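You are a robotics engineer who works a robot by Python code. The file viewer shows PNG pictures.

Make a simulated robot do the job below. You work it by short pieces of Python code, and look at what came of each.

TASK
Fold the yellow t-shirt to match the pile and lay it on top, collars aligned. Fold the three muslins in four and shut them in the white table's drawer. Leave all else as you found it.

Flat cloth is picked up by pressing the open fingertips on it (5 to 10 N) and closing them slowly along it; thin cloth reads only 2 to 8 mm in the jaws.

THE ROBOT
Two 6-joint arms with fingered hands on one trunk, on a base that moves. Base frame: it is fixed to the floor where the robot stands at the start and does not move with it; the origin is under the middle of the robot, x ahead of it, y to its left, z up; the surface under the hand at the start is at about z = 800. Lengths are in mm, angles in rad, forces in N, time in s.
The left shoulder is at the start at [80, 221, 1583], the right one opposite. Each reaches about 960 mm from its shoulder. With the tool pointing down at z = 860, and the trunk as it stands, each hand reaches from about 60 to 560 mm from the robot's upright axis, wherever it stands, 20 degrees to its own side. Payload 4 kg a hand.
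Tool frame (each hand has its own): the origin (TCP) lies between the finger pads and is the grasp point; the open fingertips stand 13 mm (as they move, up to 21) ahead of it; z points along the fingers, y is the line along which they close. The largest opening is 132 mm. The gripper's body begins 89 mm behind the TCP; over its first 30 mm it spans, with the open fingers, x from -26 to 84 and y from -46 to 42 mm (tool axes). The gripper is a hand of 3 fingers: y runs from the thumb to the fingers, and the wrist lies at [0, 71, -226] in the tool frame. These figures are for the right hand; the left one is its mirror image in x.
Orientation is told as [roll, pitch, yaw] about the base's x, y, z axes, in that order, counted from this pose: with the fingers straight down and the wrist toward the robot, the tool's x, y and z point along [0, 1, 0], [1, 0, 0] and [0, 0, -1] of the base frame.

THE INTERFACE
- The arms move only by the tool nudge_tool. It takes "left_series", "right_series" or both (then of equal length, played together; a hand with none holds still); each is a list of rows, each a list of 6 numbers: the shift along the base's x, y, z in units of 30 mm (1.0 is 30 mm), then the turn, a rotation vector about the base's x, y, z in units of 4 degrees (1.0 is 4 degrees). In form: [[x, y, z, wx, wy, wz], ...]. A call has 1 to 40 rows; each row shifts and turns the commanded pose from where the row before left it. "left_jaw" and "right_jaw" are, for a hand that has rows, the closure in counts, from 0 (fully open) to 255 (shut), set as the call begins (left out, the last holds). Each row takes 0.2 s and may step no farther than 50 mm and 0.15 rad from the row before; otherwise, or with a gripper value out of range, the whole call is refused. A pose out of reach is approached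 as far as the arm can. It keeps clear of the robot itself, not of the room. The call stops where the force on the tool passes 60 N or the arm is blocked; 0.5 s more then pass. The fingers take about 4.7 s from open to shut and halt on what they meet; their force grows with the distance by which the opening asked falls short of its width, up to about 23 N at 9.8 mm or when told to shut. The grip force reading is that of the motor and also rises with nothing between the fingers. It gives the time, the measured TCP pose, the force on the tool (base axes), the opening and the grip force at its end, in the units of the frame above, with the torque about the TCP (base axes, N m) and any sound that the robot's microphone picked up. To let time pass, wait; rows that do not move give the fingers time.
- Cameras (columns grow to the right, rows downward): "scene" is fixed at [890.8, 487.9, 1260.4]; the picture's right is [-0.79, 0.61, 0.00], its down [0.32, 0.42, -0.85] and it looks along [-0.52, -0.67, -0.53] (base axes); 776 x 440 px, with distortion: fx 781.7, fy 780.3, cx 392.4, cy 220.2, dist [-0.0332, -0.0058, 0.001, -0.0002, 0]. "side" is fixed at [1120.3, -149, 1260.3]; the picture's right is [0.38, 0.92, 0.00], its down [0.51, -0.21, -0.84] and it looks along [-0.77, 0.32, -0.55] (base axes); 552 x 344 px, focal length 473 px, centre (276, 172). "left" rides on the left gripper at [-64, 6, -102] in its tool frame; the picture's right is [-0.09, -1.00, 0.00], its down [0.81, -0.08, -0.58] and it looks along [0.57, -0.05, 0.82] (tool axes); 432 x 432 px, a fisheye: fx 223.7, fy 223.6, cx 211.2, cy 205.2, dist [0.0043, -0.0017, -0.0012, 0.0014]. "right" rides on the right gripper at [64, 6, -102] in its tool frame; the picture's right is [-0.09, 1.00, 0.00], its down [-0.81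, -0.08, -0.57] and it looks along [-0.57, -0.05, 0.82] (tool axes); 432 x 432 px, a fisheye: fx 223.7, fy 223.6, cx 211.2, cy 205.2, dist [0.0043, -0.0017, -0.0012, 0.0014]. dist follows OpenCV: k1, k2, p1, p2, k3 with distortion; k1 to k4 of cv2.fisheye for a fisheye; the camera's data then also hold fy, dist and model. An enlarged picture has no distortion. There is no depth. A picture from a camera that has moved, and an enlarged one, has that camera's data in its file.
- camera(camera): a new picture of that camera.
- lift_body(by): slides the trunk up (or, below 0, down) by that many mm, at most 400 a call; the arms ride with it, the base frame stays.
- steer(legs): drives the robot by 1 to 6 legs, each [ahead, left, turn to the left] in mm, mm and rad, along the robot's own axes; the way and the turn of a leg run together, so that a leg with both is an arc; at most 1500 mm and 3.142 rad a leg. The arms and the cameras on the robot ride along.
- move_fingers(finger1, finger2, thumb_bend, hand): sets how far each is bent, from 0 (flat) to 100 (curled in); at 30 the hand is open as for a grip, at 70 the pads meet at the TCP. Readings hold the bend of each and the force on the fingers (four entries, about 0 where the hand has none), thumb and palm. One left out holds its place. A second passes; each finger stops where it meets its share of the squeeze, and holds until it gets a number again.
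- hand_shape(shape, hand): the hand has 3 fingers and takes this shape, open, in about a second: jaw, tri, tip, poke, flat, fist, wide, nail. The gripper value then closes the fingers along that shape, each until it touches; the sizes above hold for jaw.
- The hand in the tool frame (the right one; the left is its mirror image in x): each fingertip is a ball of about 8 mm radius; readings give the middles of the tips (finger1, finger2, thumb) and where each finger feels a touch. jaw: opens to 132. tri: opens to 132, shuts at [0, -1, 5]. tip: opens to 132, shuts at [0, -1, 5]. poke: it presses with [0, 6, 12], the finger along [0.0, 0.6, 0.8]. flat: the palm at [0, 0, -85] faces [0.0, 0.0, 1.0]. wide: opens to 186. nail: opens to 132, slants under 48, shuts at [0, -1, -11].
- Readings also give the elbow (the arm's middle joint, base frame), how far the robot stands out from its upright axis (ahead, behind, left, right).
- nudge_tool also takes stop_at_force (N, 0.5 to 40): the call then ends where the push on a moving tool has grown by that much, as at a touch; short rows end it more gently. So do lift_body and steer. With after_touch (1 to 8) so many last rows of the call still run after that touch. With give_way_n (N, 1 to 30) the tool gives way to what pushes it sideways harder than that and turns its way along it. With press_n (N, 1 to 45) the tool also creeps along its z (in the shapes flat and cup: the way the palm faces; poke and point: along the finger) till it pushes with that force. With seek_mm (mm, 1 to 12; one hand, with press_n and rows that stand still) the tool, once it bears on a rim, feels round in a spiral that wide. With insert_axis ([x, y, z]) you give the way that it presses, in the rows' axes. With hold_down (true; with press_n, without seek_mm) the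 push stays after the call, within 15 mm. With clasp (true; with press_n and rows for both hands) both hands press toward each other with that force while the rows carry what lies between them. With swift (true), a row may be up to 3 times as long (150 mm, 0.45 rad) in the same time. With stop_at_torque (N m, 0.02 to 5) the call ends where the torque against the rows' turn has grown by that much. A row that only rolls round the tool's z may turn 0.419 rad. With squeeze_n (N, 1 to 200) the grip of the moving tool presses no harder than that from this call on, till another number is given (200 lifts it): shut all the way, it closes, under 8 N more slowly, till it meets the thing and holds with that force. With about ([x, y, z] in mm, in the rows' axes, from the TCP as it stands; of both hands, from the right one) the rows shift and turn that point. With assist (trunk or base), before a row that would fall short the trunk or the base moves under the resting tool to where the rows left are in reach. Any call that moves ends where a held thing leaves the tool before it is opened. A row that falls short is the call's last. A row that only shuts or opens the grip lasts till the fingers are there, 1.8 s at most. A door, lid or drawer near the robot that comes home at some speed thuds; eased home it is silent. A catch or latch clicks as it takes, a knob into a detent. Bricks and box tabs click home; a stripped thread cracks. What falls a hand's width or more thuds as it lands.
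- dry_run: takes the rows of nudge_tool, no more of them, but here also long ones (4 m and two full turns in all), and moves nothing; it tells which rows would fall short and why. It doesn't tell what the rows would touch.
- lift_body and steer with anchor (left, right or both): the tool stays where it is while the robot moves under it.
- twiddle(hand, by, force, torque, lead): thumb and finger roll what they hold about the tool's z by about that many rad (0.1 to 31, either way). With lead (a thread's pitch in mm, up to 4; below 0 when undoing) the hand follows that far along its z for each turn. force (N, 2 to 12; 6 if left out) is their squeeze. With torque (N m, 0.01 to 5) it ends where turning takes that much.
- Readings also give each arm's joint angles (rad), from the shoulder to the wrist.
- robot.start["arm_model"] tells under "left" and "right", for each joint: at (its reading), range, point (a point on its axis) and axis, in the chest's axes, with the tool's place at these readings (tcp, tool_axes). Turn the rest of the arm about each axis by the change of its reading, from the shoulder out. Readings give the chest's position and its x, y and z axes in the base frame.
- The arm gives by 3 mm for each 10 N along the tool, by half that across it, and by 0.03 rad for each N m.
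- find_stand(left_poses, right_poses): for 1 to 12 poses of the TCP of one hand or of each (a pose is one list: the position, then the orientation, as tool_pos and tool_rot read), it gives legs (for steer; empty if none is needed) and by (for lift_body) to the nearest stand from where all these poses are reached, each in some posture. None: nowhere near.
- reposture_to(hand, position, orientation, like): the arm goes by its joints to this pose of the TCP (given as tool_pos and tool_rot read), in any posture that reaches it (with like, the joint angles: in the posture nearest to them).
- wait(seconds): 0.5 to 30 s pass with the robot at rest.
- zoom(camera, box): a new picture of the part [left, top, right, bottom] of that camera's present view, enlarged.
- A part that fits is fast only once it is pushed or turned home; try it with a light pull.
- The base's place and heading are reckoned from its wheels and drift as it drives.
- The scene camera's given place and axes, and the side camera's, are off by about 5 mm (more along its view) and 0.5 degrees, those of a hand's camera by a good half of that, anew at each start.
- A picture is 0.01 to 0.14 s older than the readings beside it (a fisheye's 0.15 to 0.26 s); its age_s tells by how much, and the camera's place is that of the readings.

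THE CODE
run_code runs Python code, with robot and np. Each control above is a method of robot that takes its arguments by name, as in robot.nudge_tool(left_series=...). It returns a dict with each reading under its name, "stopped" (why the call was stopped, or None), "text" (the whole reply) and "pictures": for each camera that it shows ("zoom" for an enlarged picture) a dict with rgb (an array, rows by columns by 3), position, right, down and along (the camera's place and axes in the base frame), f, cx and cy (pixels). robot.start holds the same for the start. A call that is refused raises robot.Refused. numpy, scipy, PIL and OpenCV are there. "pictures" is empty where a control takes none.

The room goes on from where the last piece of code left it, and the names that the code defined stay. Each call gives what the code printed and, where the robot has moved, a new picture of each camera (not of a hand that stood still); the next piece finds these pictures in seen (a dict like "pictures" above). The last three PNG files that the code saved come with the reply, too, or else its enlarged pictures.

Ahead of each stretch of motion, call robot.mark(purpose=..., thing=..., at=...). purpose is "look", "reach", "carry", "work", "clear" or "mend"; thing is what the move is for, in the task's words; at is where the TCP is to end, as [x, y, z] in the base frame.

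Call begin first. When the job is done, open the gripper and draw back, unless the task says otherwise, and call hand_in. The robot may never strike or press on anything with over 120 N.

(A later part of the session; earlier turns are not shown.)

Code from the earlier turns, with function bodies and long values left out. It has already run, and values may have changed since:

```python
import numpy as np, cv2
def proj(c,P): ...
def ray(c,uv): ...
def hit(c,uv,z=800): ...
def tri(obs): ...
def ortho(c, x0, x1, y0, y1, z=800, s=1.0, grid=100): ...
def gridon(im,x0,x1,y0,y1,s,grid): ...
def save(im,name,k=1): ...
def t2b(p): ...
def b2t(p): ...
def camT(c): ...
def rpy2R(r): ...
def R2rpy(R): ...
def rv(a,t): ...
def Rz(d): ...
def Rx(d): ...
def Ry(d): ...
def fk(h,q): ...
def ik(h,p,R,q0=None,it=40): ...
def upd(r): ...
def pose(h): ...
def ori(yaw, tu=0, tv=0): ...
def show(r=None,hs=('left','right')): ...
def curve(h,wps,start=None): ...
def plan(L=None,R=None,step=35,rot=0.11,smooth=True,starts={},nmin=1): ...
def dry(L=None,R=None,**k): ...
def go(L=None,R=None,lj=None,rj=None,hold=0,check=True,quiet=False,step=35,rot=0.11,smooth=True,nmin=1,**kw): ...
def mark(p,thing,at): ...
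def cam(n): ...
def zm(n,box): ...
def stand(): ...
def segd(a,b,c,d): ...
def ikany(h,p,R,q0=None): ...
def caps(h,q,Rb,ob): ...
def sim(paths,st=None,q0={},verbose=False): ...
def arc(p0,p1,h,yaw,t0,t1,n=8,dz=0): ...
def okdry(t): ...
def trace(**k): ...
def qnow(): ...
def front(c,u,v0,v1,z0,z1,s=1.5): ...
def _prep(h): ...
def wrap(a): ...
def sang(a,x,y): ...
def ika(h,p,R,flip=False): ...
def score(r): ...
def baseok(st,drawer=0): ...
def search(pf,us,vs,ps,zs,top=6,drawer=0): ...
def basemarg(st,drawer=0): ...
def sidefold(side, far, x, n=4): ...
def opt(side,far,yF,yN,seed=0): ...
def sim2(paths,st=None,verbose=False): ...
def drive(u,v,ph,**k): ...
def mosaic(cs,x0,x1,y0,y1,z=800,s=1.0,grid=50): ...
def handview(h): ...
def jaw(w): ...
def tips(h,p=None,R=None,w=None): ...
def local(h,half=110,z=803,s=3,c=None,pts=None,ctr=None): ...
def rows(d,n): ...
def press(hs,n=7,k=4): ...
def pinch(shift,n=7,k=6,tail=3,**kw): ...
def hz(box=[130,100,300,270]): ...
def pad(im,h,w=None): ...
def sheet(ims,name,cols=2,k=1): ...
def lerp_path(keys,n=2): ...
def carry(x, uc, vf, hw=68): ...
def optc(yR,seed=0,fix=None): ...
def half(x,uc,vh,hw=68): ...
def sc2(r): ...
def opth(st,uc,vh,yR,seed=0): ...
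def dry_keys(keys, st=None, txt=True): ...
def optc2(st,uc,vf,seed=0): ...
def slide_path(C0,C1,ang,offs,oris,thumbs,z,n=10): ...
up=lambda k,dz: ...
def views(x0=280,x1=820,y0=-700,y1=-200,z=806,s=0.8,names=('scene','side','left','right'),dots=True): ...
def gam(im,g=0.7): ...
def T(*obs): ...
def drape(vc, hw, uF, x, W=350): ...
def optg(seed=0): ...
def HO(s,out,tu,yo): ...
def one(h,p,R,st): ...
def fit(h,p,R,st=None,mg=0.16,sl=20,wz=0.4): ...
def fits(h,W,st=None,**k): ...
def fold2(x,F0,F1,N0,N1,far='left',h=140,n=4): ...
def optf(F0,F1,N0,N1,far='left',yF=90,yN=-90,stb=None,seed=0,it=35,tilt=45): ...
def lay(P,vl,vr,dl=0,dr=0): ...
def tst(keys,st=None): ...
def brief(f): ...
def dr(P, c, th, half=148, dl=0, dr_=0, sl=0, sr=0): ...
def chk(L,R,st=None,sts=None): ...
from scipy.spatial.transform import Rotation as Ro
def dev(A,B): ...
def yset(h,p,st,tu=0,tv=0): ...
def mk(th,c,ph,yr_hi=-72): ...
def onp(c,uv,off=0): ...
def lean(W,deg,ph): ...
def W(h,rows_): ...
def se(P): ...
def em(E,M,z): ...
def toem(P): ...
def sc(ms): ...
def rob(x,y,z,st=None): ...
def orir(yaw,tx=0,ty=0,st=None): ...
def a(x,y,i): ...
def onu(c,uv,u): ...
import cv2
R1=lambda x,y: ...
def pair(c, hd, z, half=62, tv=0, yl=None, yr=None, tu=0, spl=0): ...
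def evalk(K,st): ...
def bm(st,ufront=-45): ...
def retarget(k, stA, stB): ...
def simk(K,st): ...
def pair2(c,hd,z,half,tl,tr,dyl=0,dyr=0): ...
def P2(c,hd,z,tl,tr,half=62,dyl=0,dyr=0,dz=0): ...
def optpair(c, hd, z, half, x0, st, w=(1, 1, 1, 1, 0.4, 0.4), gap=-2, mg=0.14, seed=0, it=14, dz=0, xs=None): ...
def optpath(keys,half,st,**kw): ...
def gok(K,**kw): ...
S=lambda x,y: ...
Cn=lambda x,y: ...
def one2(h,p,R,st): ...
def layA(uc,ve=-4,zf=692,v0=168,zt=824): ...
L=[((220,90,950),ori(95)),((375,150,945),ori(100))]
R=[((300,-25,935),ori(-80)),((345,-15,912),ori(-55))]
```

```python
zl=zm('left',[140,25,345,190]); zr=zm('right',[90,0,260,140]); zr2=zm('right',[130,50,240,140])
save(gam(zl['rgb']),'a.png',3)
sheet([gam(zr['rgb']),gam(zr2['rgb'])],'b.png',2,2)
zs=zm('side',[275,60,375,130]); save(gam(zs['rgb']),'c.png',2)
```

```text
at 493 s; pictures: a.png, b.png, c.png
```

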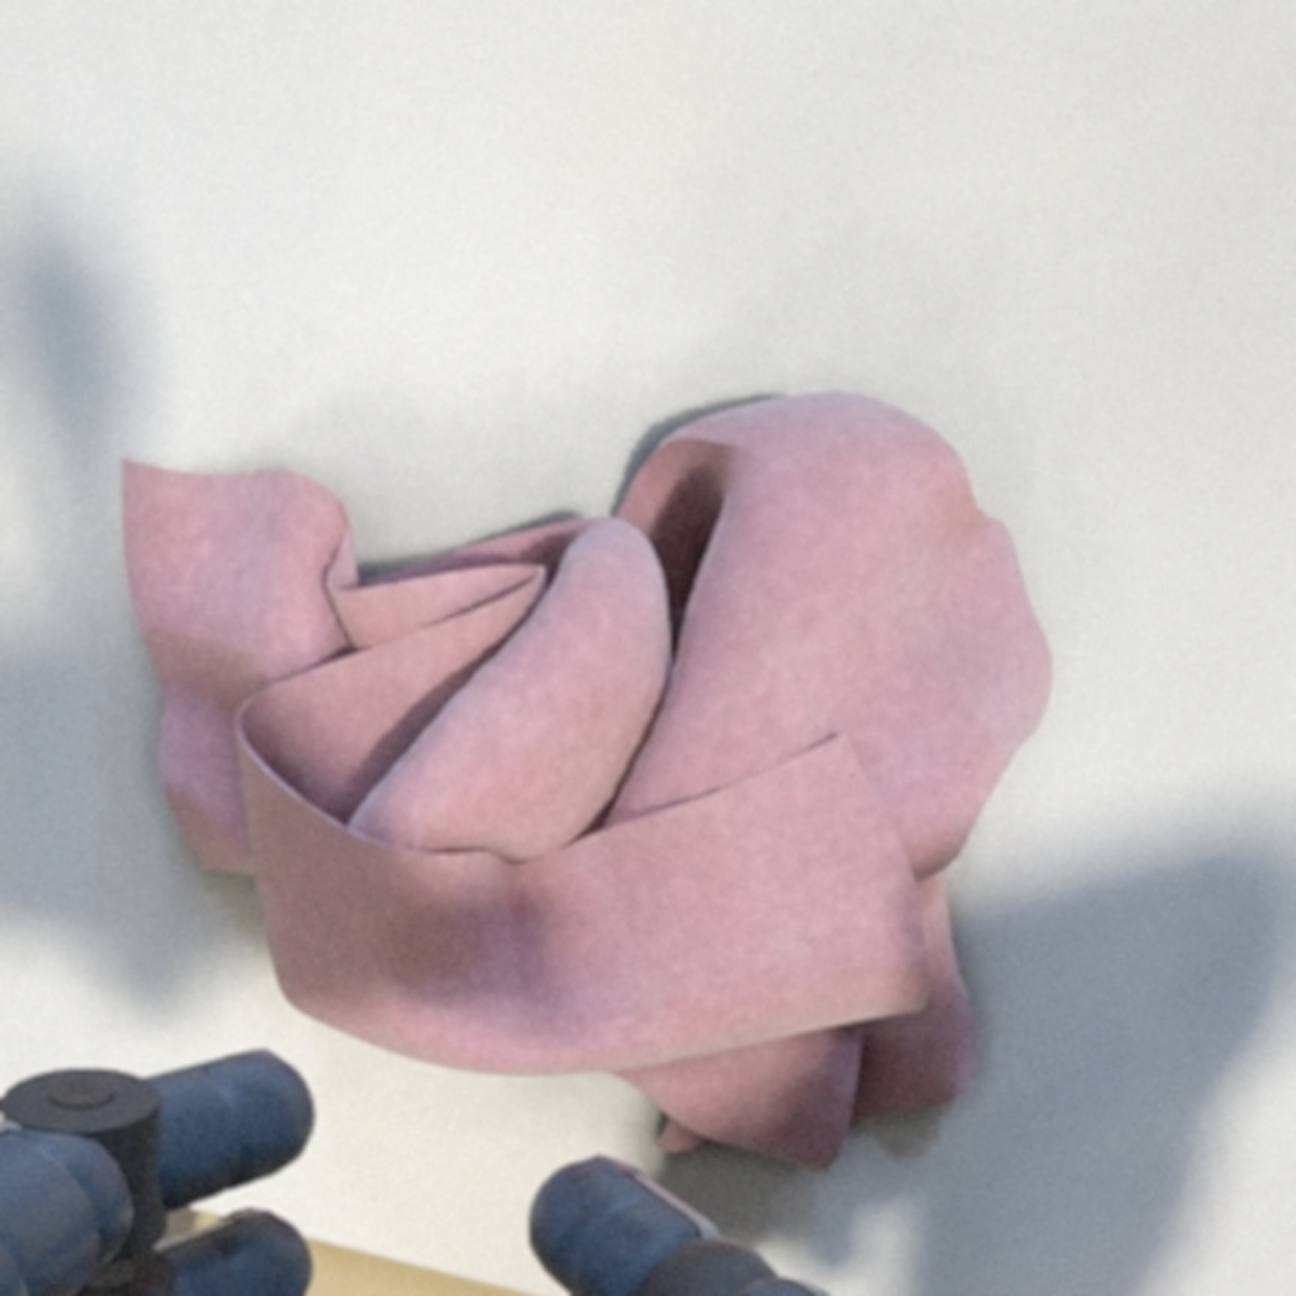

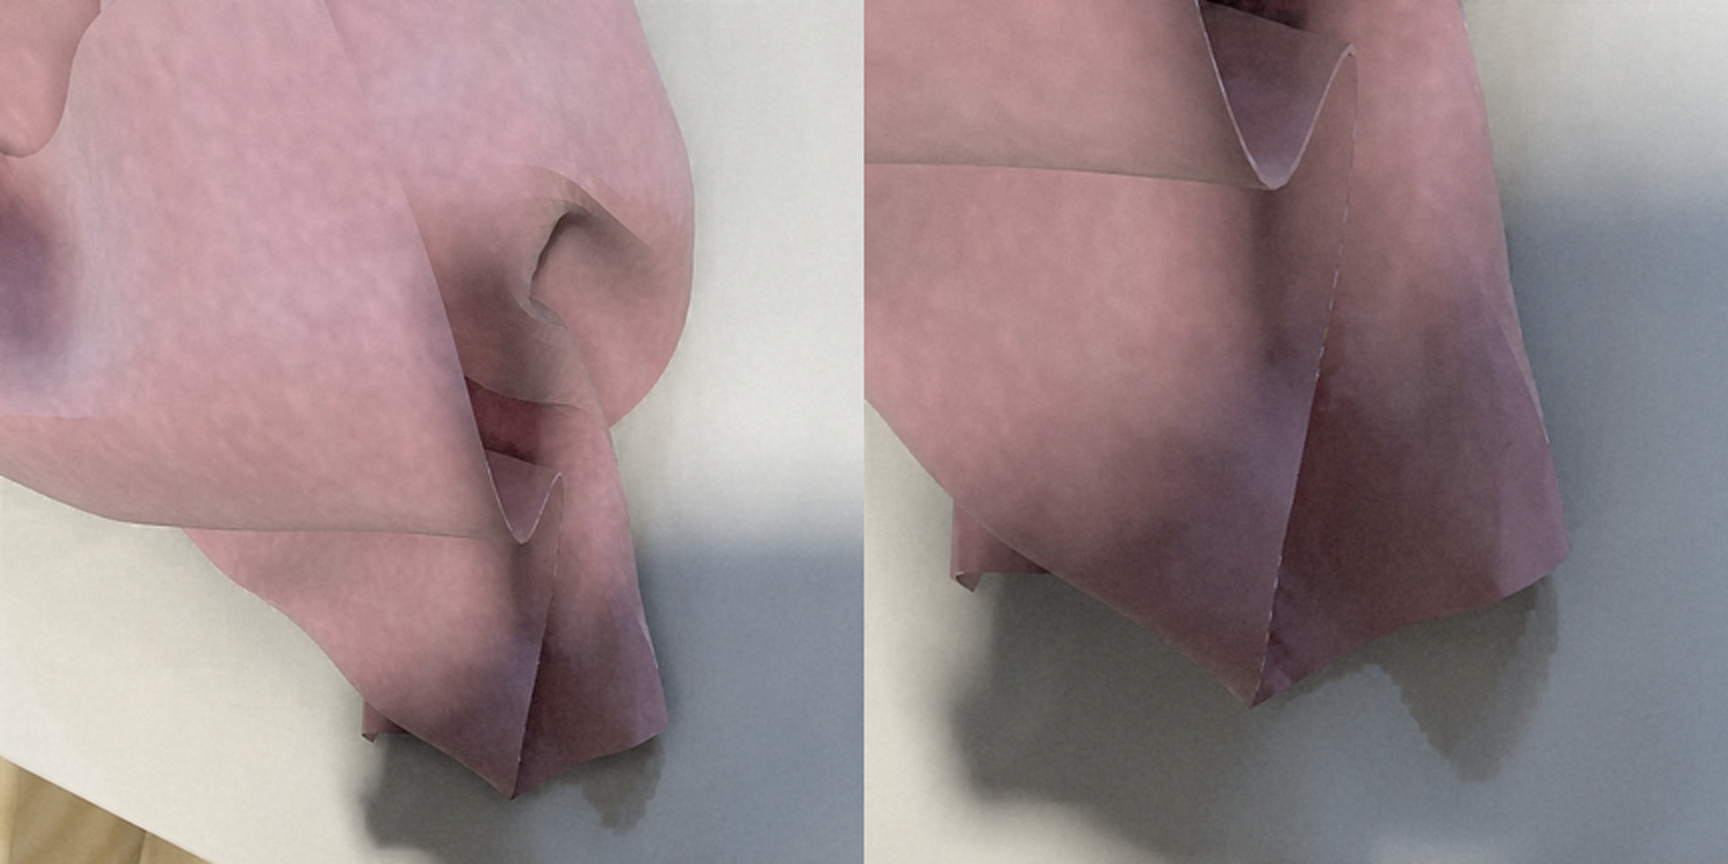

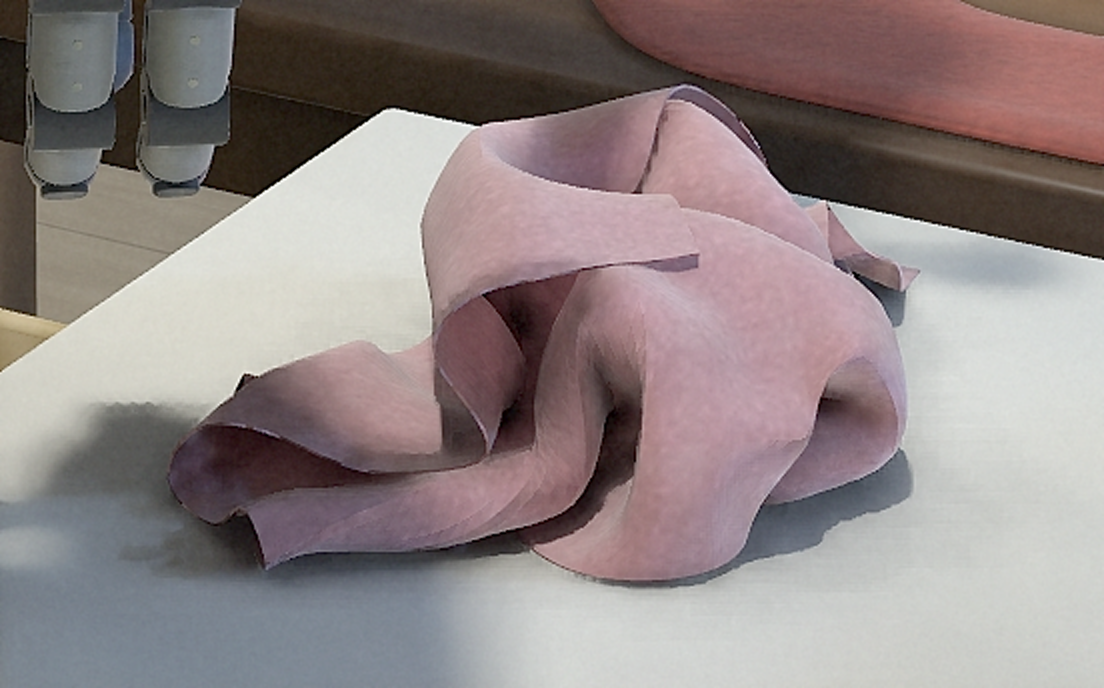

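```python
print('small corner'); Pa=T((zl,(668/3,1152/3)),(zr2,((975-864)/2,590/2)))
print('loop tip'); Pb=T((zl,(828/3,1168/3)),(zr2,((1254-864)/2,706/2)))
print('S top'); Pc=T((zl,(927/3,1000/3)),(zr2,((1275-864)/2,186/2)))
print('side proj',[np.round(np.array(proj(zs,P_))*2) for P_ in (Pa,Pb,Pc)])
def shifted(c,d):
    c2=dict(c); c2['position']=np.array(c['position'])+d; return c2
print(zs.keys())
print('C1 with side'); T((zl,(836/3,735/3)),(zs,(697/2,255/2)))
print('C4 with side'); T((zl,(123/3,460/3)),(zs,(920/2,271/2)))
print('small w side'); T((zl,(668/3,1152/3)),(zs,(247/2,376/2)))
print('small w side r'); T((zr2,((975-864)/2,590/2)),(zs,(247/2,376/2)))
```

```text
small corner
[332.  61. 806.] [0.2, 0.2]
loop tip
[342.  21. 816.] [1.4, 1.4]
S top
[396.  38. 842.] [1.3, 1.3]
side proj [array([193., 419.]), array([143., 451.]), array([398., 366.])]
dict_keys(['position', 'right', 'down', 'along', 'f', 'cx', 'cy', 'age_s', 'rgb'])
C1 with side
[439.  90. 859.] [2.1, 2.1]
C4 with side
[444. 225. 806.] [0.5, 0.5]
small w side
[340.  68. 817.] [2.8, 2.8]
small w side r
[342.  60. 820.] [4.7, 4.7]
at 493 s; pictures: none, as the robot has not moved
```

```python
zt=zm('side',[255,20,365,100]); im=gam(zt['rgb']).copy(); im=cv2.resize(im,None,fx=2,fy=2,interpolation=cv2.INTER_CUBIC)
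for h in ('left','right'):
    for t in tips(h):
        uv=np.array(proj(zt,t))*2; rr=int(8*zt['f']*2/np.linalg.norm(t-zt['position'])); cv2.circle(im,(int(uv[0]),int(uv[1])),rr,(255,0,0),1); print(h,t.round(),uv.round(),rr)
save(im,'a.png',1)
zr3=zm('right',[130,0,220,50]); save(gam(zr3['rgb']),'b.png',2)
```

```text
left [381. 172. 940.] [746. 116.] 29
left [357. 168. 941.] [659. 105.] 29
left [377. 125. 942.] [655. 158.] 30
right [366. -30. 908.] [306. 479.] 34
right [347. -44. 908.] [204. 484.] 34
right [328.   5. 909.] [239. 397.] 32
at 493 s; pictures: a.png, b.png
```

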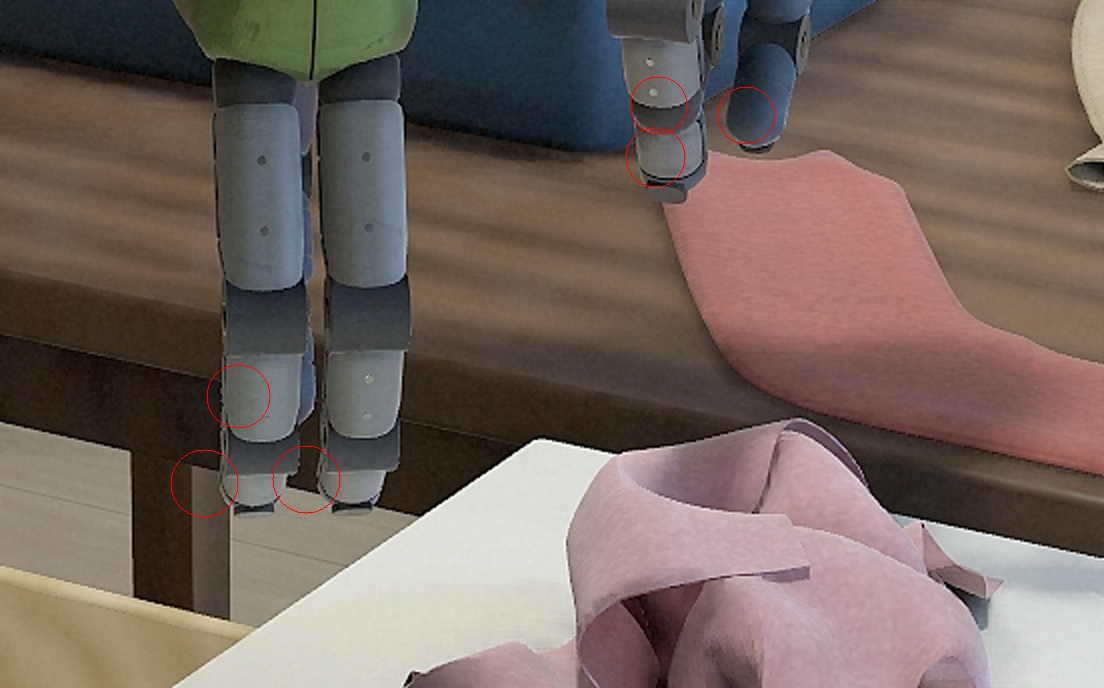

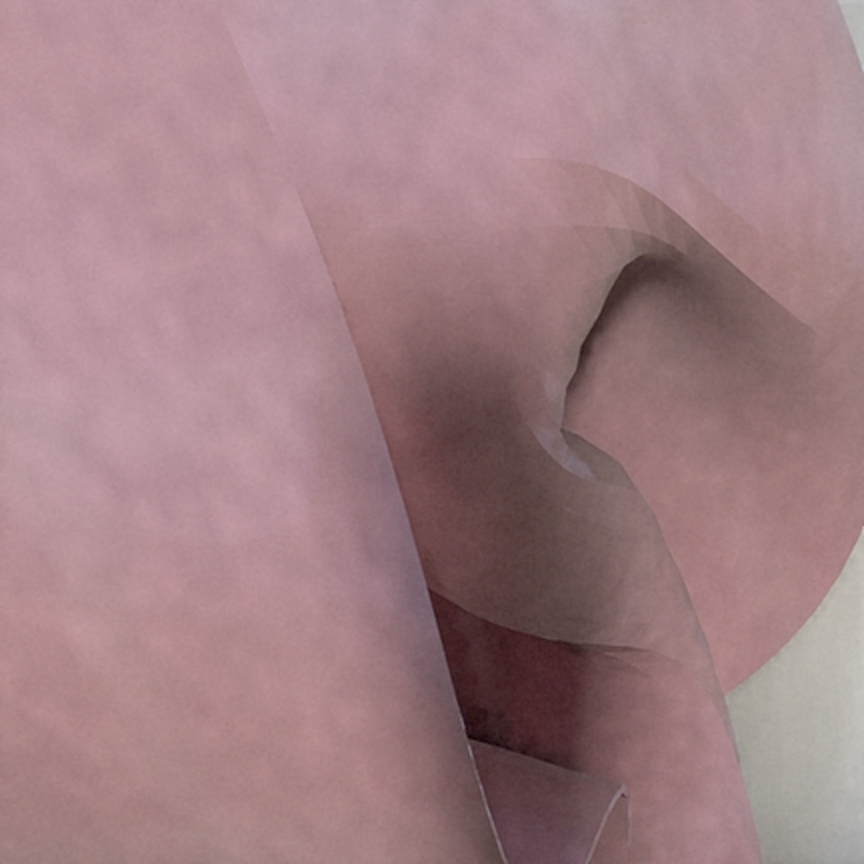

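```python
edgeR=[(225,20),(300,195),(338,295),(370,400),(400,495),(430,600),(465,750)]
def on_curve(cA,uvA,cB,curveB,k=2,zs_=np.arange(805,900,0.5)):
    cb=np.array(curveB,float)/k; best=None
    # extend both ends
    cb=np.vstack([cb[0]+(cb[0]-cb[1])*1.5,cb])
    for z in zs_:
        P=hit(cA,uvA,z); q=np.array(proj(cB,P))
        d=min(np.linalg.norm(a+np.clip((q-a)@(b-a)/((b-a)@(b-a)),0,1)*(b-a)-q) for a,b in zip(cb[:-1],cb[1:]))
        if best is None or d<best[0]: best=(d,P,q*k)
    return best
for uv in [(836,735),(860,780),(885,825),(905,860),(920,910)]:
    b=on_curve(zl,(uv[0]/3,uv[1]/3),zr3,edgeR); print(uv,round(b[0],1),b[1].round(),b[2].round())
print('edge2',[hit(zl,(a/3,b/3),860).round() for a,b in [(760,770),(680,800),(600,828),(520,860)]])
print('C4',[hit(zl,(a/3,b/3),z).round() for a,b,z in [(123,460,806),(200,472,804),(290,470,815),(345,510,820),(128,560,804),(150,660,804),(250,680,812)]])
print(zs['position'].round())
v=[ortho(zl,310,490,0,250,z,3.4,25) for z in (806,858)]
sheet([gam(i) for i in v],'a.png',2,1)
```

```text
(836, 735) 2.8 [437.  87. 853.] [ 114. -248.]
(860, 780) 0.1 [432.  80. 854.] [192. -58.]
(885, 825) 0.2 [426.  72. 856.] [274. 134.]
(905, 860) 0.1 [422.  66. 858.] [325. 262.]
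(920, 910) 0.3 [415.  58. 858.] [390. 462.]
edge2 [array([429., 100., 860.]), array([421., 111., 860.]), array([413., 124., 860.]), array([404., 136., 860.])]
C4 [array([443., 225., 806.]), array([446., 210., 804.]), array([450., 192., 815.]), array([446., 181., 820.]), array([428., 223., 804.]), array([412., 217., 804.]), array([415., 194., 812.])]
[ 805. -793. 1260.]
at 493 s; pictures: a.png
```

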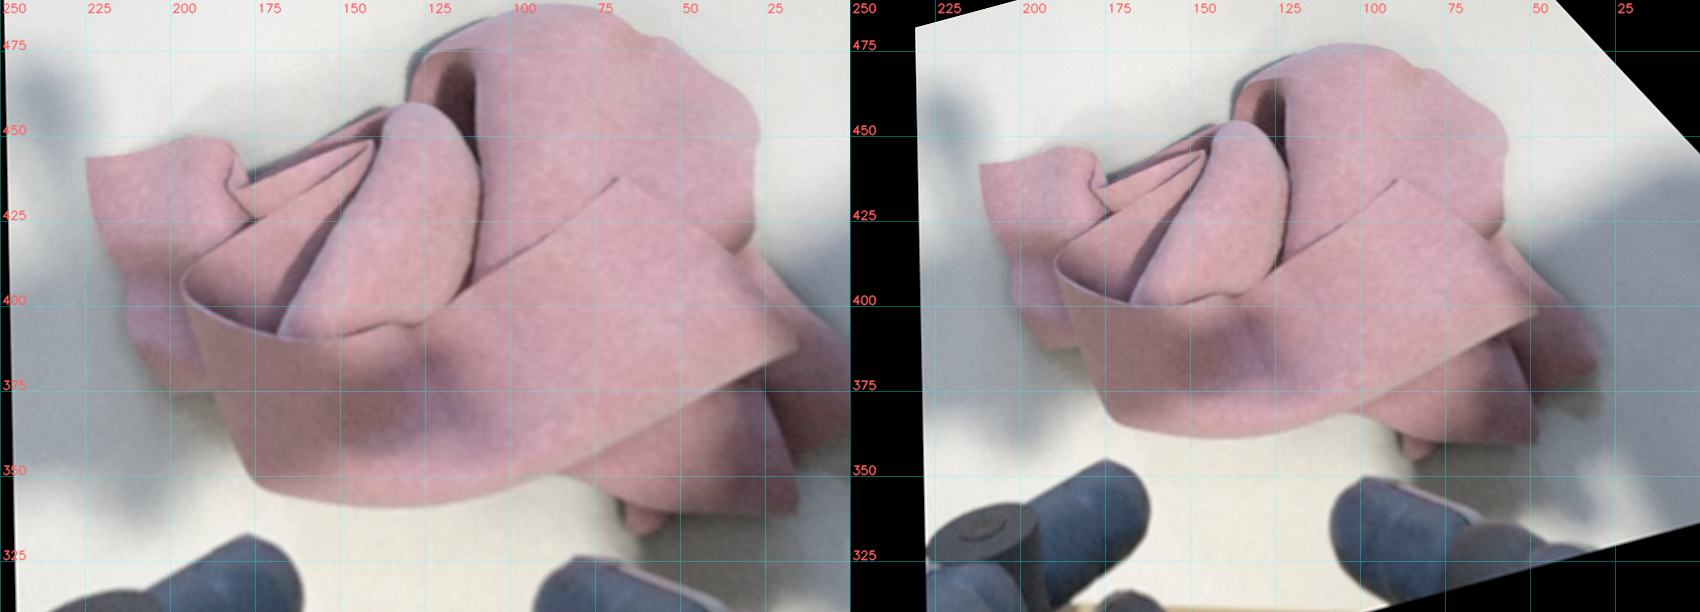

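```python
def tilt(yaw,th):
    # fingers' side lower by th (wrist leans to the fingers' side); negative: thumb lower
    R0=ori(yaw); return R0@Ro.from_rotvec([np.radians(th),0,0]).as_matrix()
print(tilt(-36,35)[:,2].round(2),tilt(-36,35)[:,1].round(2))
st=stand()
for stt in [st,(-92,-65,5,1420),(-92,-65,5,1340),(-85,-40,15,1440),(-85,-40,15,1380),(-85,-30,25,1440),(-85,-30,25,1380)]:
    print(np.round(stt),bm(stt),'C4',np.round(one2('left',(422,203,818),ori(80),stt)[:2],2))
    for th in (25,35):
        print('   ',th,[(y,)+tuple(np.round(one2('right',(408,81,858),tilt(y,th),stt)[:2],2).tolist()) for y in (-36,-50,-65,-80)])
```

```text
[-0.46  0.34 -0.82] [ 0.66 -0.48 -0.57]
[ -92.  -65.    5. 1500.] (147, 63) C4 [ 0.35 59.25]
    25 [(-36, 0.27, -35.1), (-50, 0.45, -6.97), (-65, 0.58, 24.13), (-80, 0.78, 54.13)]
    35 [(-36, 0.15, -64.52), (-50, 0.33, -32.65), (-65, 0.52, 2.72), (-80, 0.72, 37.0)]
[ -92  -65    5 1420] (147, 63) C4 [  0.15 110.72]
    25 [(-36, 0.14, 11.69), (-50, 0.26, 41.74), (-65, 0.45, 75.16), (-80, 0.67, 107.64)]
    35 [(-36, 0.11, -16.31), (-50, 0.23, 17.72), (-65, 0.42, 55.74), (-80, 0.66, 92.89)]
[ -92  -65    5 1340] (147, 63) C4 [ -0.03 156.68]
    25 [(-36, -0.01, 52.13), (-50, 0.15, 84.09), (-65, 0.35, 119.86), (-80, 0.57, 154.9)]
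    35 [(-36, -0.03, 25.98), (-50, 0.14, 62.2), (-65, 0.35, 102.95), (-80, 0.59, 143.14)]
[ -85  -40   15 1440] (146, 43) C4 [ 0.27 77.49]
    25 [(-36, 0.05, 47.43), (-50, 0.2, 75.4), (-65, 0.4, 106.56), (-80, 0.63, 136.92)]
    35 [(-36, 0.02, 17.44), (-50, 0.16, 48.95), (-65, 0.36, 84.2), (-80, 0.6, 118.69)]
[ -85  -40   15 1380] (146, 43) C4 [  0.13 112.72]
    25 [(-36, -0.05, 82.02), (-50, 0.12, 111.58), (-65, 0.32, 144.7), (-80, 0.55, 177.18)]
    35 [(-36, -0.08, 53.2), (-50, 0.09, 86.49), (-65, 0.31, 123.95), (-80, 0.55, 160.9)]
[ -85  -30   25 1440] (162, 28) C4 [ 0.35 46.27]
    25 [(-36, -0.03, 81.19), (-50, 0.13, 107.65), (-65, 0.34, 137.25), (-80, 0.57, 166.22)]
    35 [(-36, -0.07, 49.85), (-50, 0.09, 79.53), (-65, 0.29, 112.85), (-80, 0.53, 145.59)]
[ -85  -30   25 1380] (162, 28) C4 [ 0.2  79.77]
    25 [(-36, -0.12, 117.71), (-50, 0.06, 145.86), (-65, 0.26, 177.54), (-80, 0.49, 208.78)]
    35 [(-36, -0.15, 87.45), (-50, 0.03, 118.98), (-65, 0.24, 154.62), (-80, 0.48, 189.93)]
at 493 s; pictures: none, as the robot has not moved
```

```python
Rg=tilt(-52,33); Pg=np.array([410.5,82.5,858.])
pre=Pg-48*Rg[:,2]; print(pre.round())
st=stand(); stL=(st[0],st[1],st[2],st[3]-70)
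print(one2('right',pre,Rg,stL),one2('right',Pg,Rg,stL),one2('left',(428,212,905),ori(88),stL))
L=[((428,212,975),ori(92))]
R=[((380,20,955),tilt(-54,15)),(pre+[0,0,70],Rg)]
L=[((400,182,962),ori(96))]+L
plan(L,R); print(sim2(trace())); print(dry(L,R)['text'][:300])
```

```text
[427.  62. 898.]
(np.float64(0.1864600458183241), np.float64(36.673841418902725), np.float64(173.6156160283328)) (np.float64(0.2775319676754888), np.float64(19.36944362470217), np.float64(174.0310384662149)) (np.float64(0.050207315667751384), np.float64(157.22422159155315), np.float64(153.98112649715236))
{'slack': 37, 'marg': 0.09, 'gap': 67, 'body': 61, 'vmin': -333, 'zlow': 980}
6 rows; every row is in reach
left fingertips at the last pose, as now bent (base frame): [[210.0, 452.0, 970.0], [191.0, 437.0, 970.0], [229.0, 409.0, 971.0]]
right fingertips at the last pose, as now bent (base frame): [[324.0, 313.0, 950.0], [318.0, 290.0, 950.0], [280.0, 313.0, 979.0]]
every row is in reach
left fingertips at the last pose, as now bent (base frame): [[210.0, 452.0, 970.0], [191.0, 437.0, 970.0], [229.0, 409.0, 971.0]]
right fingertips at the last pose, as now bent (base frame): [[324.0, 313.0, 950.0], [318.0, 290.0, 950.0], [280.0, 313.0, 979.0]]
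at 493 s; pictures: scene, side
```

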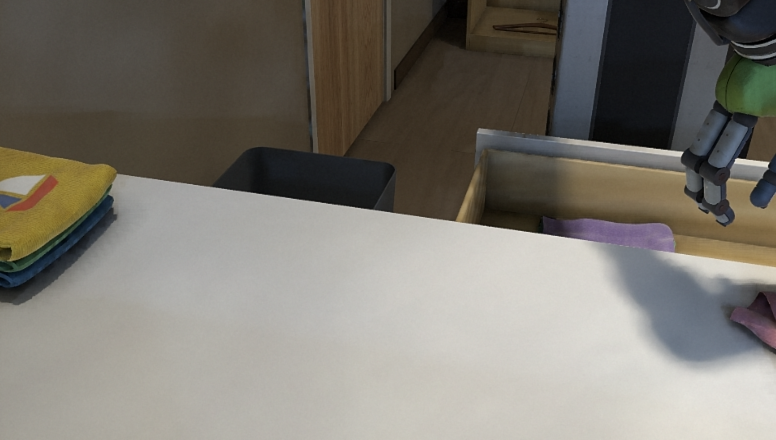

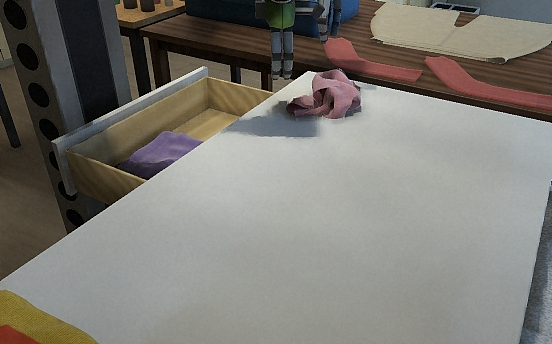

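```python
mark('reach','pink muslin',Pg.tolist())
L=[((400,182,960),ori(99)),((424,214,968),ori(98))]
r=go(L,R,lj=jaw(24),rj=jaw(44),step=25)
r=upd(robot.lift_body(by=-70)); show(r)
zl=zm('left',[150,40,400,260]); zr=zm('right',[100,60,320,280]); zs=zm('side',[275,50,385,130])
sheet([gam(zl['rgb']),gam(zr['rgb'])],'b.png',2,2); save(gam(zs['rgb']),'a.png',2)
```

```text
l [424.1 215.  968.6] rpy [ 0. -0. 98.] F [0.4 0.8 0.7] w 21.6 g 0.0 ff [0.0, 0.0, 0.1, 0.0, 0.0]
r [427.5  62.1 967.5] rpy [  0.  33. -52.] F [-2.1 -0.8 -2.1] w 43.7 g 0.0 ff [0.0, 0.0, 0.0, 0.0, 0.0]
t 496.0 base [-92. -65.] 4.8 chest z 1499.6 
l [424.6 215.2 898.5] rpy [ 0. -0. 98.] F [0.2 1.  0.2] w 21.6 g 0.1 ff [0.0, 0.1, 0.0, 0.1, 0.0]
r [426.6  62.  897.7] rpy [  0.  33. -52.] F [-1.8 -0.7 -2. ] w 43.7 g 0.0 ff [0.0, 0.0, 0.1, 0.0, 0.0]
t 497.5 base [-92. -65.] 4.8 chest z 1429.3
at 497 s; pictures: scene, right, left, side, b.png, a.png
```

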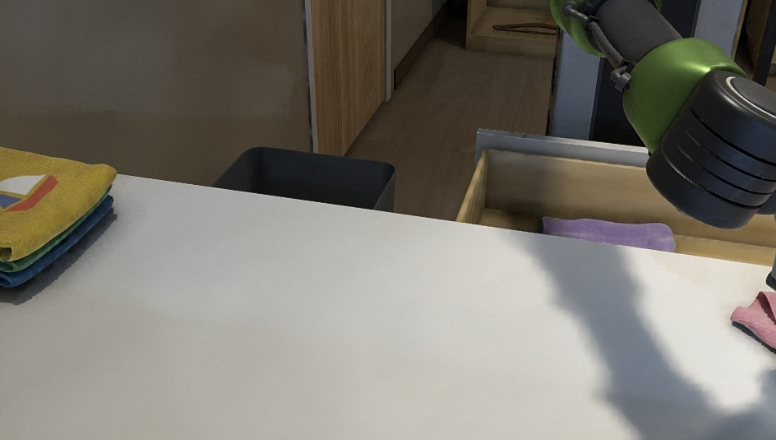

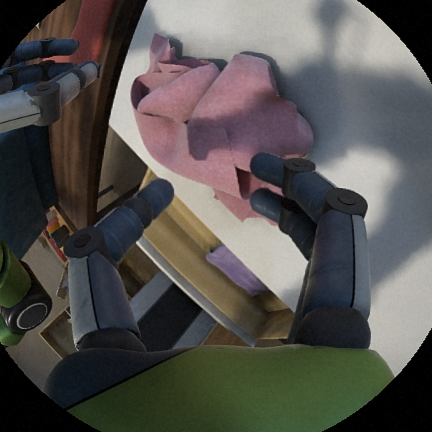

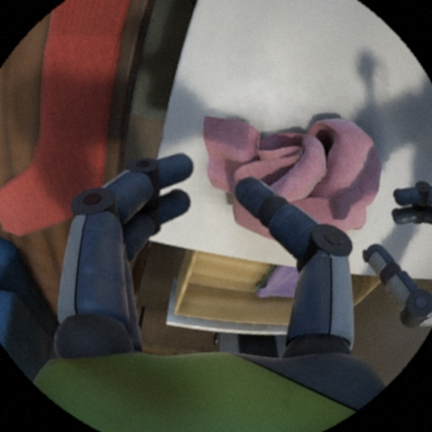

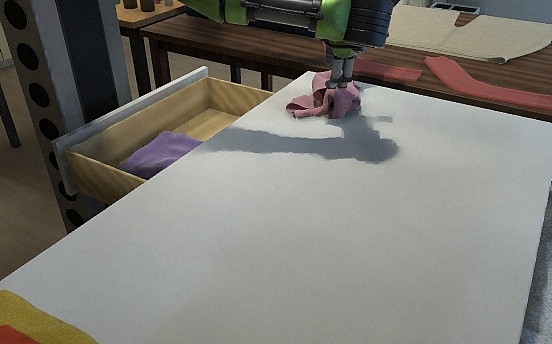

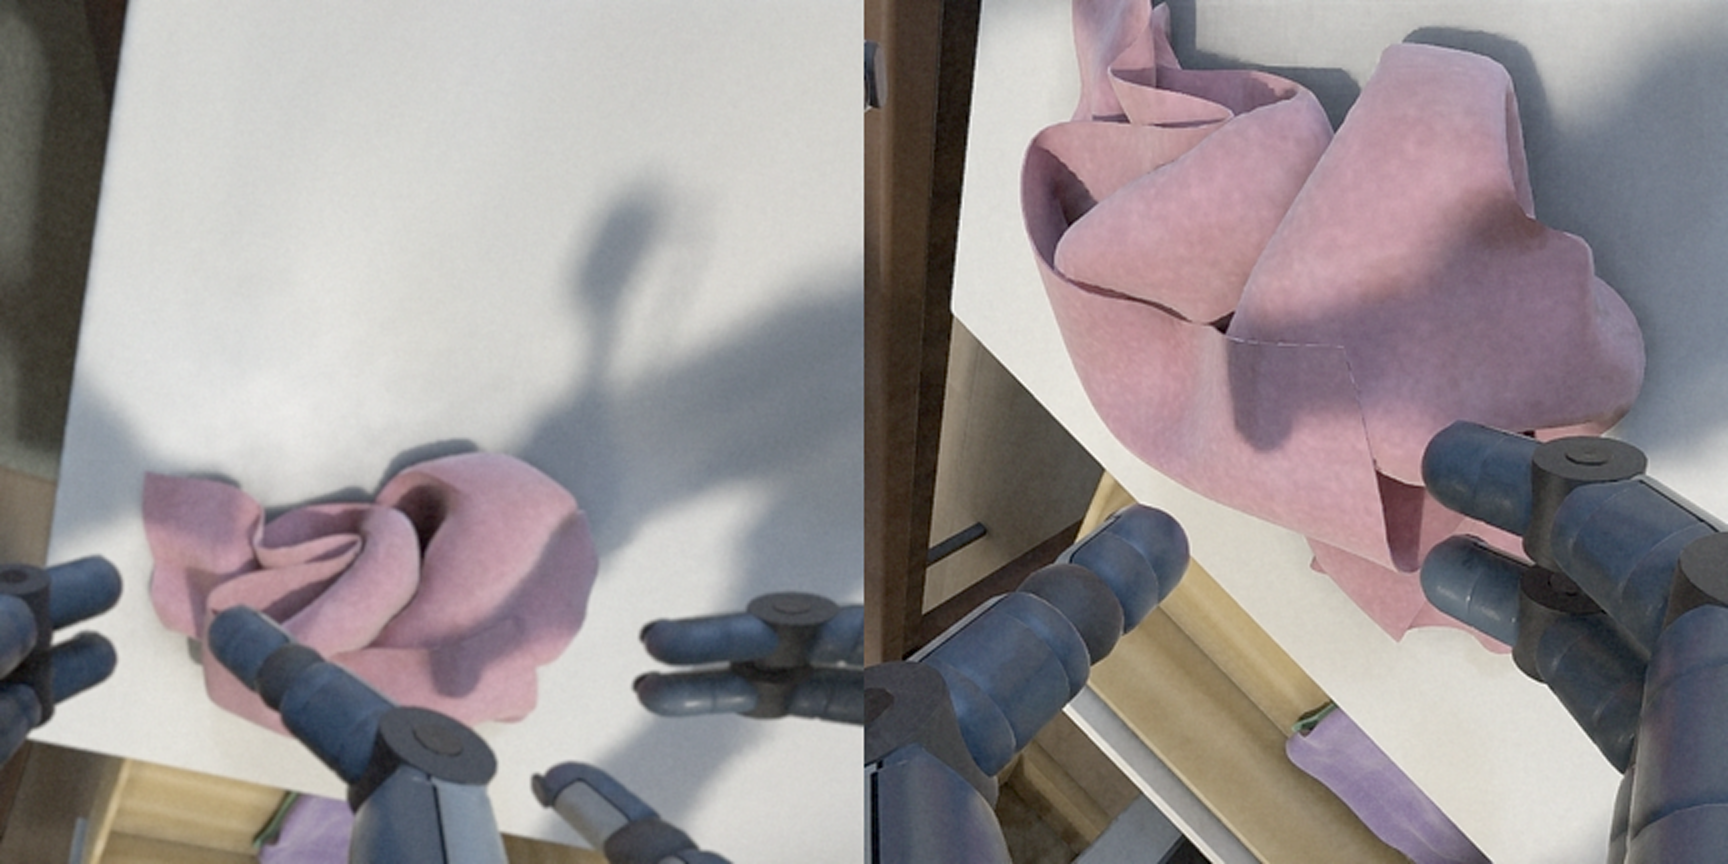

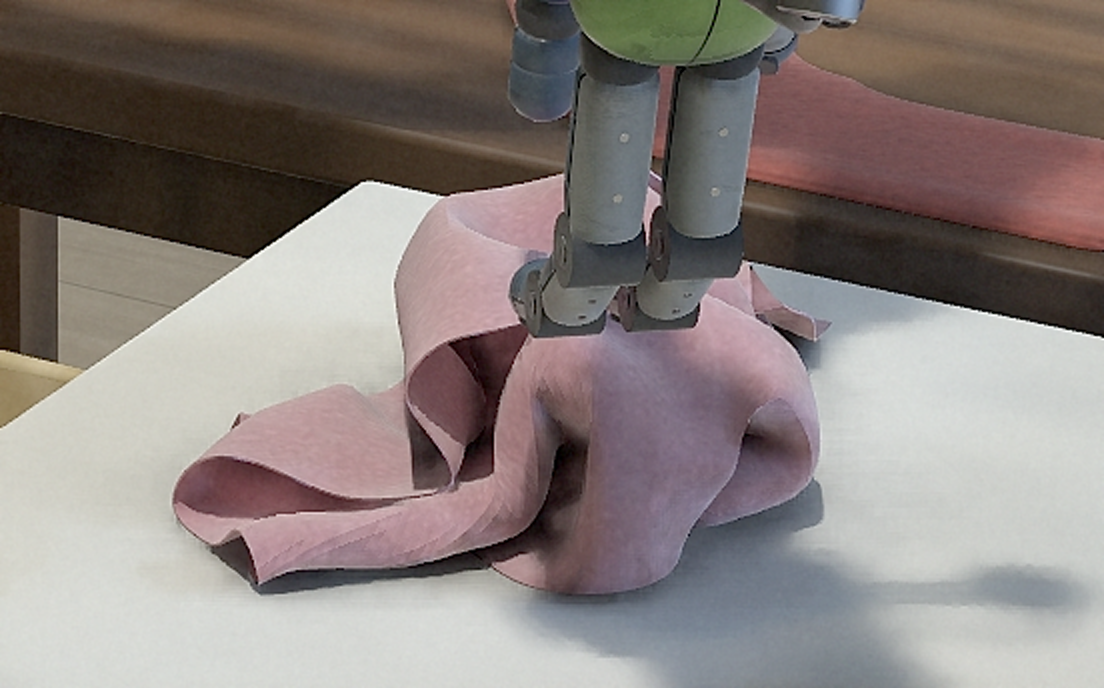

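```python
print('tip est',np.array(proj(zr,[437,88,855]))*2+[864,0])
for uv in [(1344,347),(1360,400),(1374,465),(1385,530),(1395,568),(1290,344),(1230,336)]:
    print(uv,[hit(zr,((uv[0]-864)/2,uv[1]/2),z).round() for z in (852,858)])
for uv in [(1374,465),(1360,400)]:
    print(on_curve(zr,((uv[0]-864)/2,uv[1]/2),zr3,edgeR)[1].round())
im=cv2.resize(gam(zr['rgb']),None,fx=3,fy=3,interpolation=cv2.INTER_CUBIC)
p0,R0=pose('right'); t0=tips('right')
for t in t0:
    for d in (0,24,48):
        P=t+R0[:,2]*d; uv=np.array(proj(zr,P))*3; rr=int(8*zr['f']*3/np.linalg.norm(P-zr['position'])); cv2.circle(im,(int(uv[0]),int(uv[1])),rr,(255,0,0) if d<48 else (0,255,0),1)
    print((t+R0[:,2]*48).round())
save(im,'a.png',1)
```

```text
tip est [1339.57335967  344.38615876]
(1344, 347) [array([435.,  88., 852.]), array([439.,  86., 858.])]
(1360, 400) [array([429.,  78., 852.]), array([433.,  77., 858.])]
(1374, 465) [array([418.,  66., 852.]), array([423.,  66., 858.])]
(1385, 530) [array([407.,  54., 852.]), array([412.,  54., 858.])]
(1395, 568) [array([400.,  46., 852.]), array([405.,  46., 858.])]
(1290, 344) [array([427.,  99., 852.]), array([431.,  96., 858.])]
(1230, 336) [array([417., 112., 852.]), array([421., 110., 858.])]
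[422.  66. 856.]
[430.  78. 854.]
[407.  69. 827.]
[386.  73. 838.]
[424. 101. 878.]
at 497 s; pictures: a.png
```

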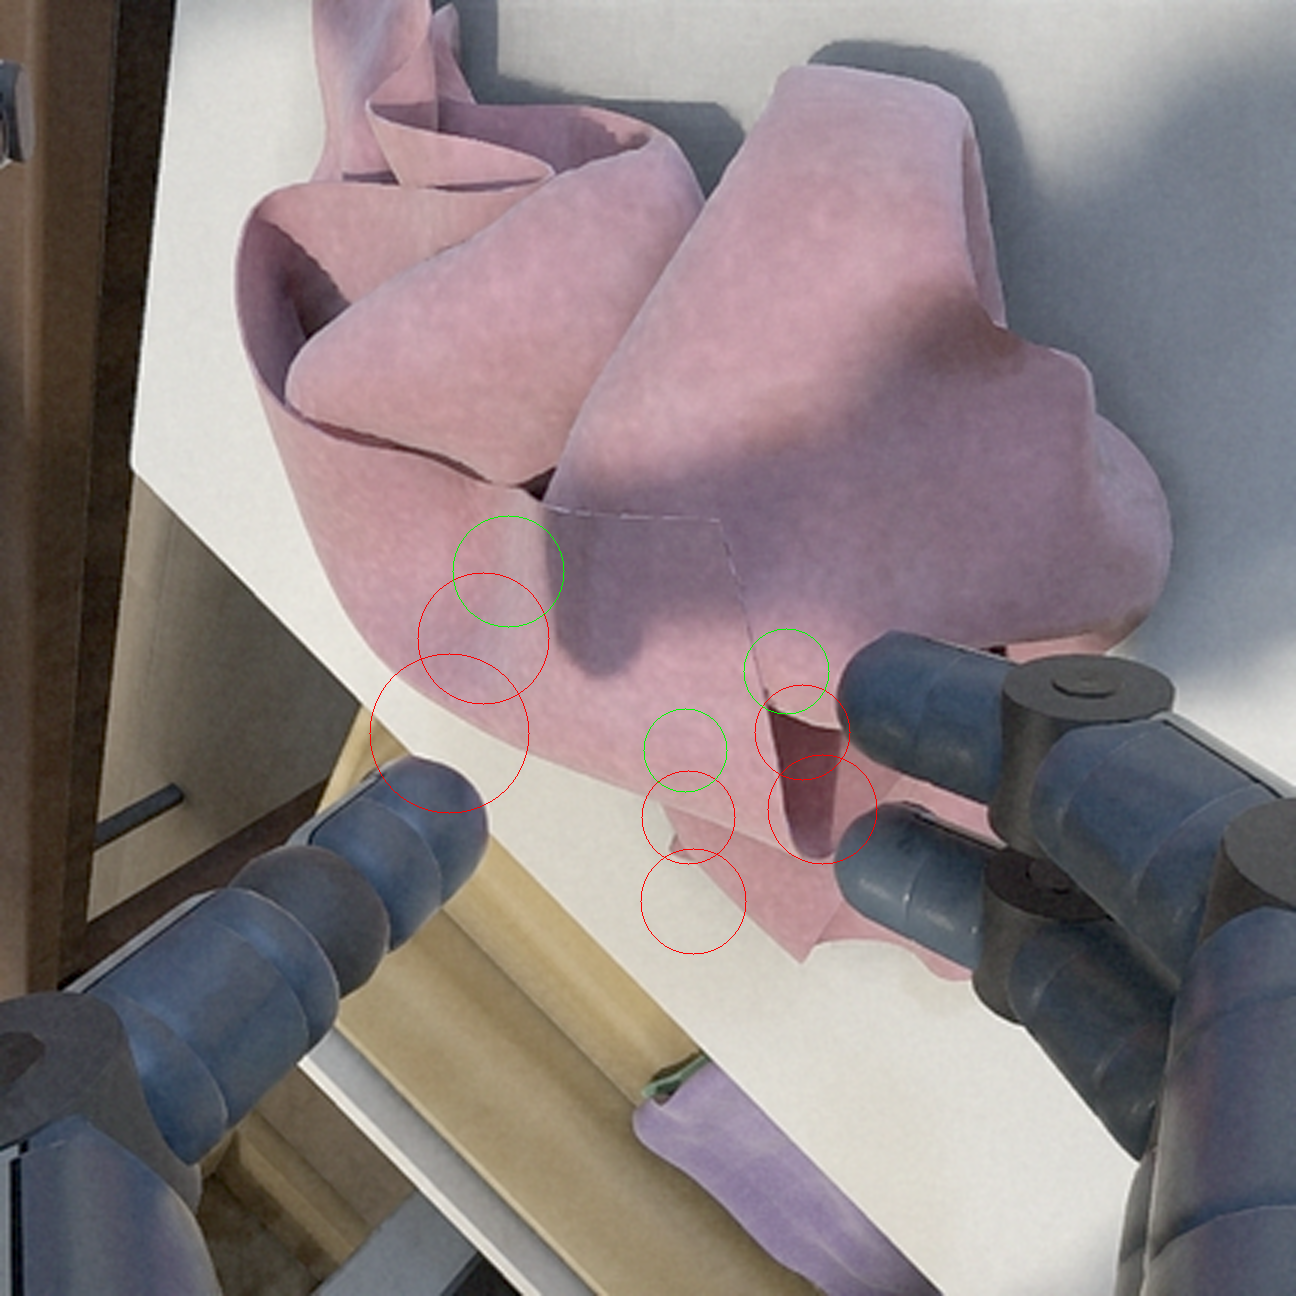

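```python
R0=np.array([[0,1,0],[1,0,0],[0,0,-1.]])
pp,RR=pose('right'); print(pp.round(),RR.round(2),Rg.round(2))
im=cv2.resize(gam(zr['rgb']),None,fx=3,fy=3,interpolation=cv2.INTER_CUBIC)
for t in tips('right'):
    for d in (0,24,48):
        P_=t+RR[:,2]*d; uv=np.array(proj(zr,P_))*3; rr=int(8*zr['f']*3/np.linalg.norm(P_-zr['position'])); cv2.circle(im,(int(uv[0]),int(uv[1])),rr,(255,0,0) if d<48 else (0,255,0),1)
    print((t+RR[:,2]*48).round())
save(im,'a.png',1)
# which helper globals might I have shadowed?
import types
used=set()
for k,f in list(globals().items()):
    if isinstance(f,types.FunctionType):
        def names(co):
            s=set(co.co_names)
            for c_ in co.co_consts:
                if isinstance(c_,types.CodeType): s|=names(c_)
            return s
        used|={x for x in names(f.__code__) if x in globals() and not isinstance(globals()[x],(types.FunctionType,types.ModuleType))}
print(sorted(used))
```

```text
[427.  62. 898.] [[ 0.79  0.52 -0.33]
 [ 0.62 -0.66  0.43]
 [ 0.   -0.54 -0.84]] [[ 0.79  0.52 -0.34]
 [ 0.62 -0.66  0.43]
 [ 0.   -0.54 -0.84]]
[434.  71. 836.]
[415.  57. 837.]
[394. 105. 871.]
['AM', 'GL', 'GR', 'JI', 'KZ', 'O2', 'PchipInterpolator', 'R0', 'RT', 'Ro', 'Rot', 'ST', 'Slerp', 'TH', 'Z', '_s', 'c1', 'cP', 'e', 'e2', 'hf', 'k', 'm2', 'n', 'n3', 'pr', 'r1', 'robot', 's1', 'x']
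at 497 s; pictures: a.png
```

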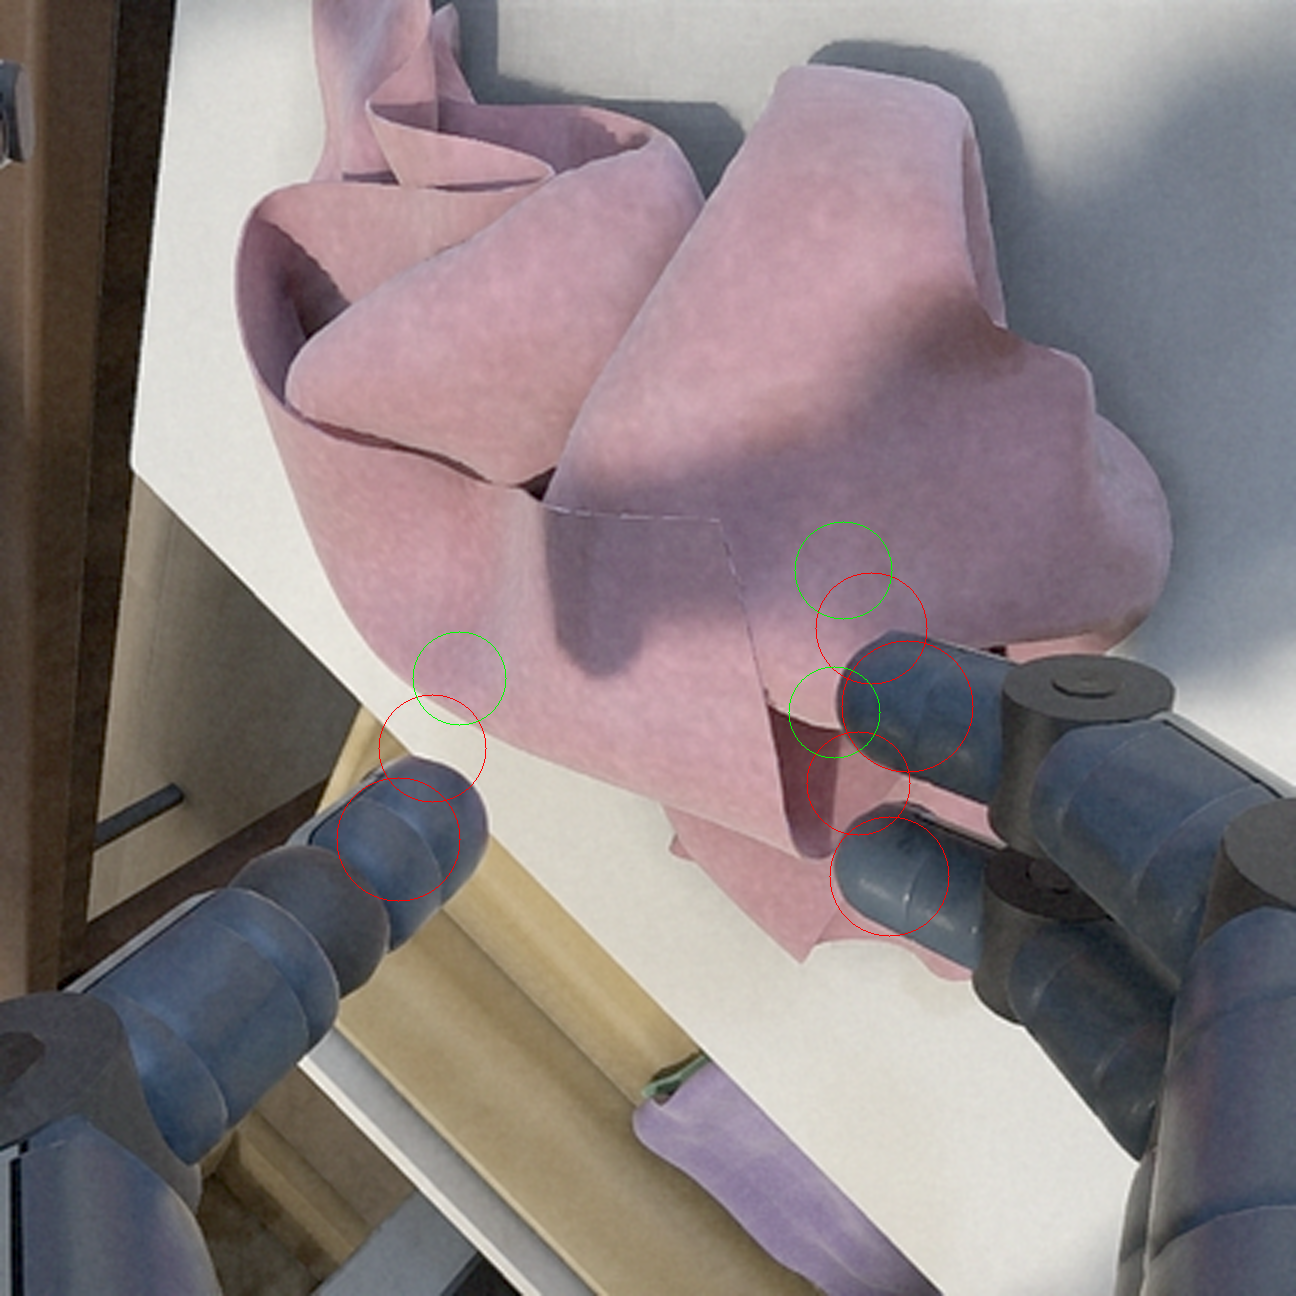

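```python
r=go(None,[(Pg-14*Rg[:,2],Rg),(Pg+np.array([-2.5,3.2,0]),Rg)],step=10)
zl=zm('left',[260,100,432,270]); zr=zm('right',[130,90,300,260]); zs=zm('side',[285,60,375,125])
sheet([gam(zl['rgb']),gam(zr['rgb'])],'b.png',2,2); save(gam(zs['rgb']),'a.png',2)
```

```text
l [424.7 215.3 898. ] rpy [ 0. -0. 98.] F [0.3 0.9 0.3] w 21.6 g 0.0 ff [0.1, 0.0, 0.0, 0.1, 0.1]
r [408.5  85.7 857.8] rpy [  0.  33. -52.] F [-1.4 -0.6 -1.9] w 43.7 g 0.0 ff [0.1, 0.0, 0.0, 0.0, 0.0]
t 499.0 base [-92. -65.] 4.8 chest z 1429.3
at 499 s; pictures: scene, right, side, b.png, a.png
```

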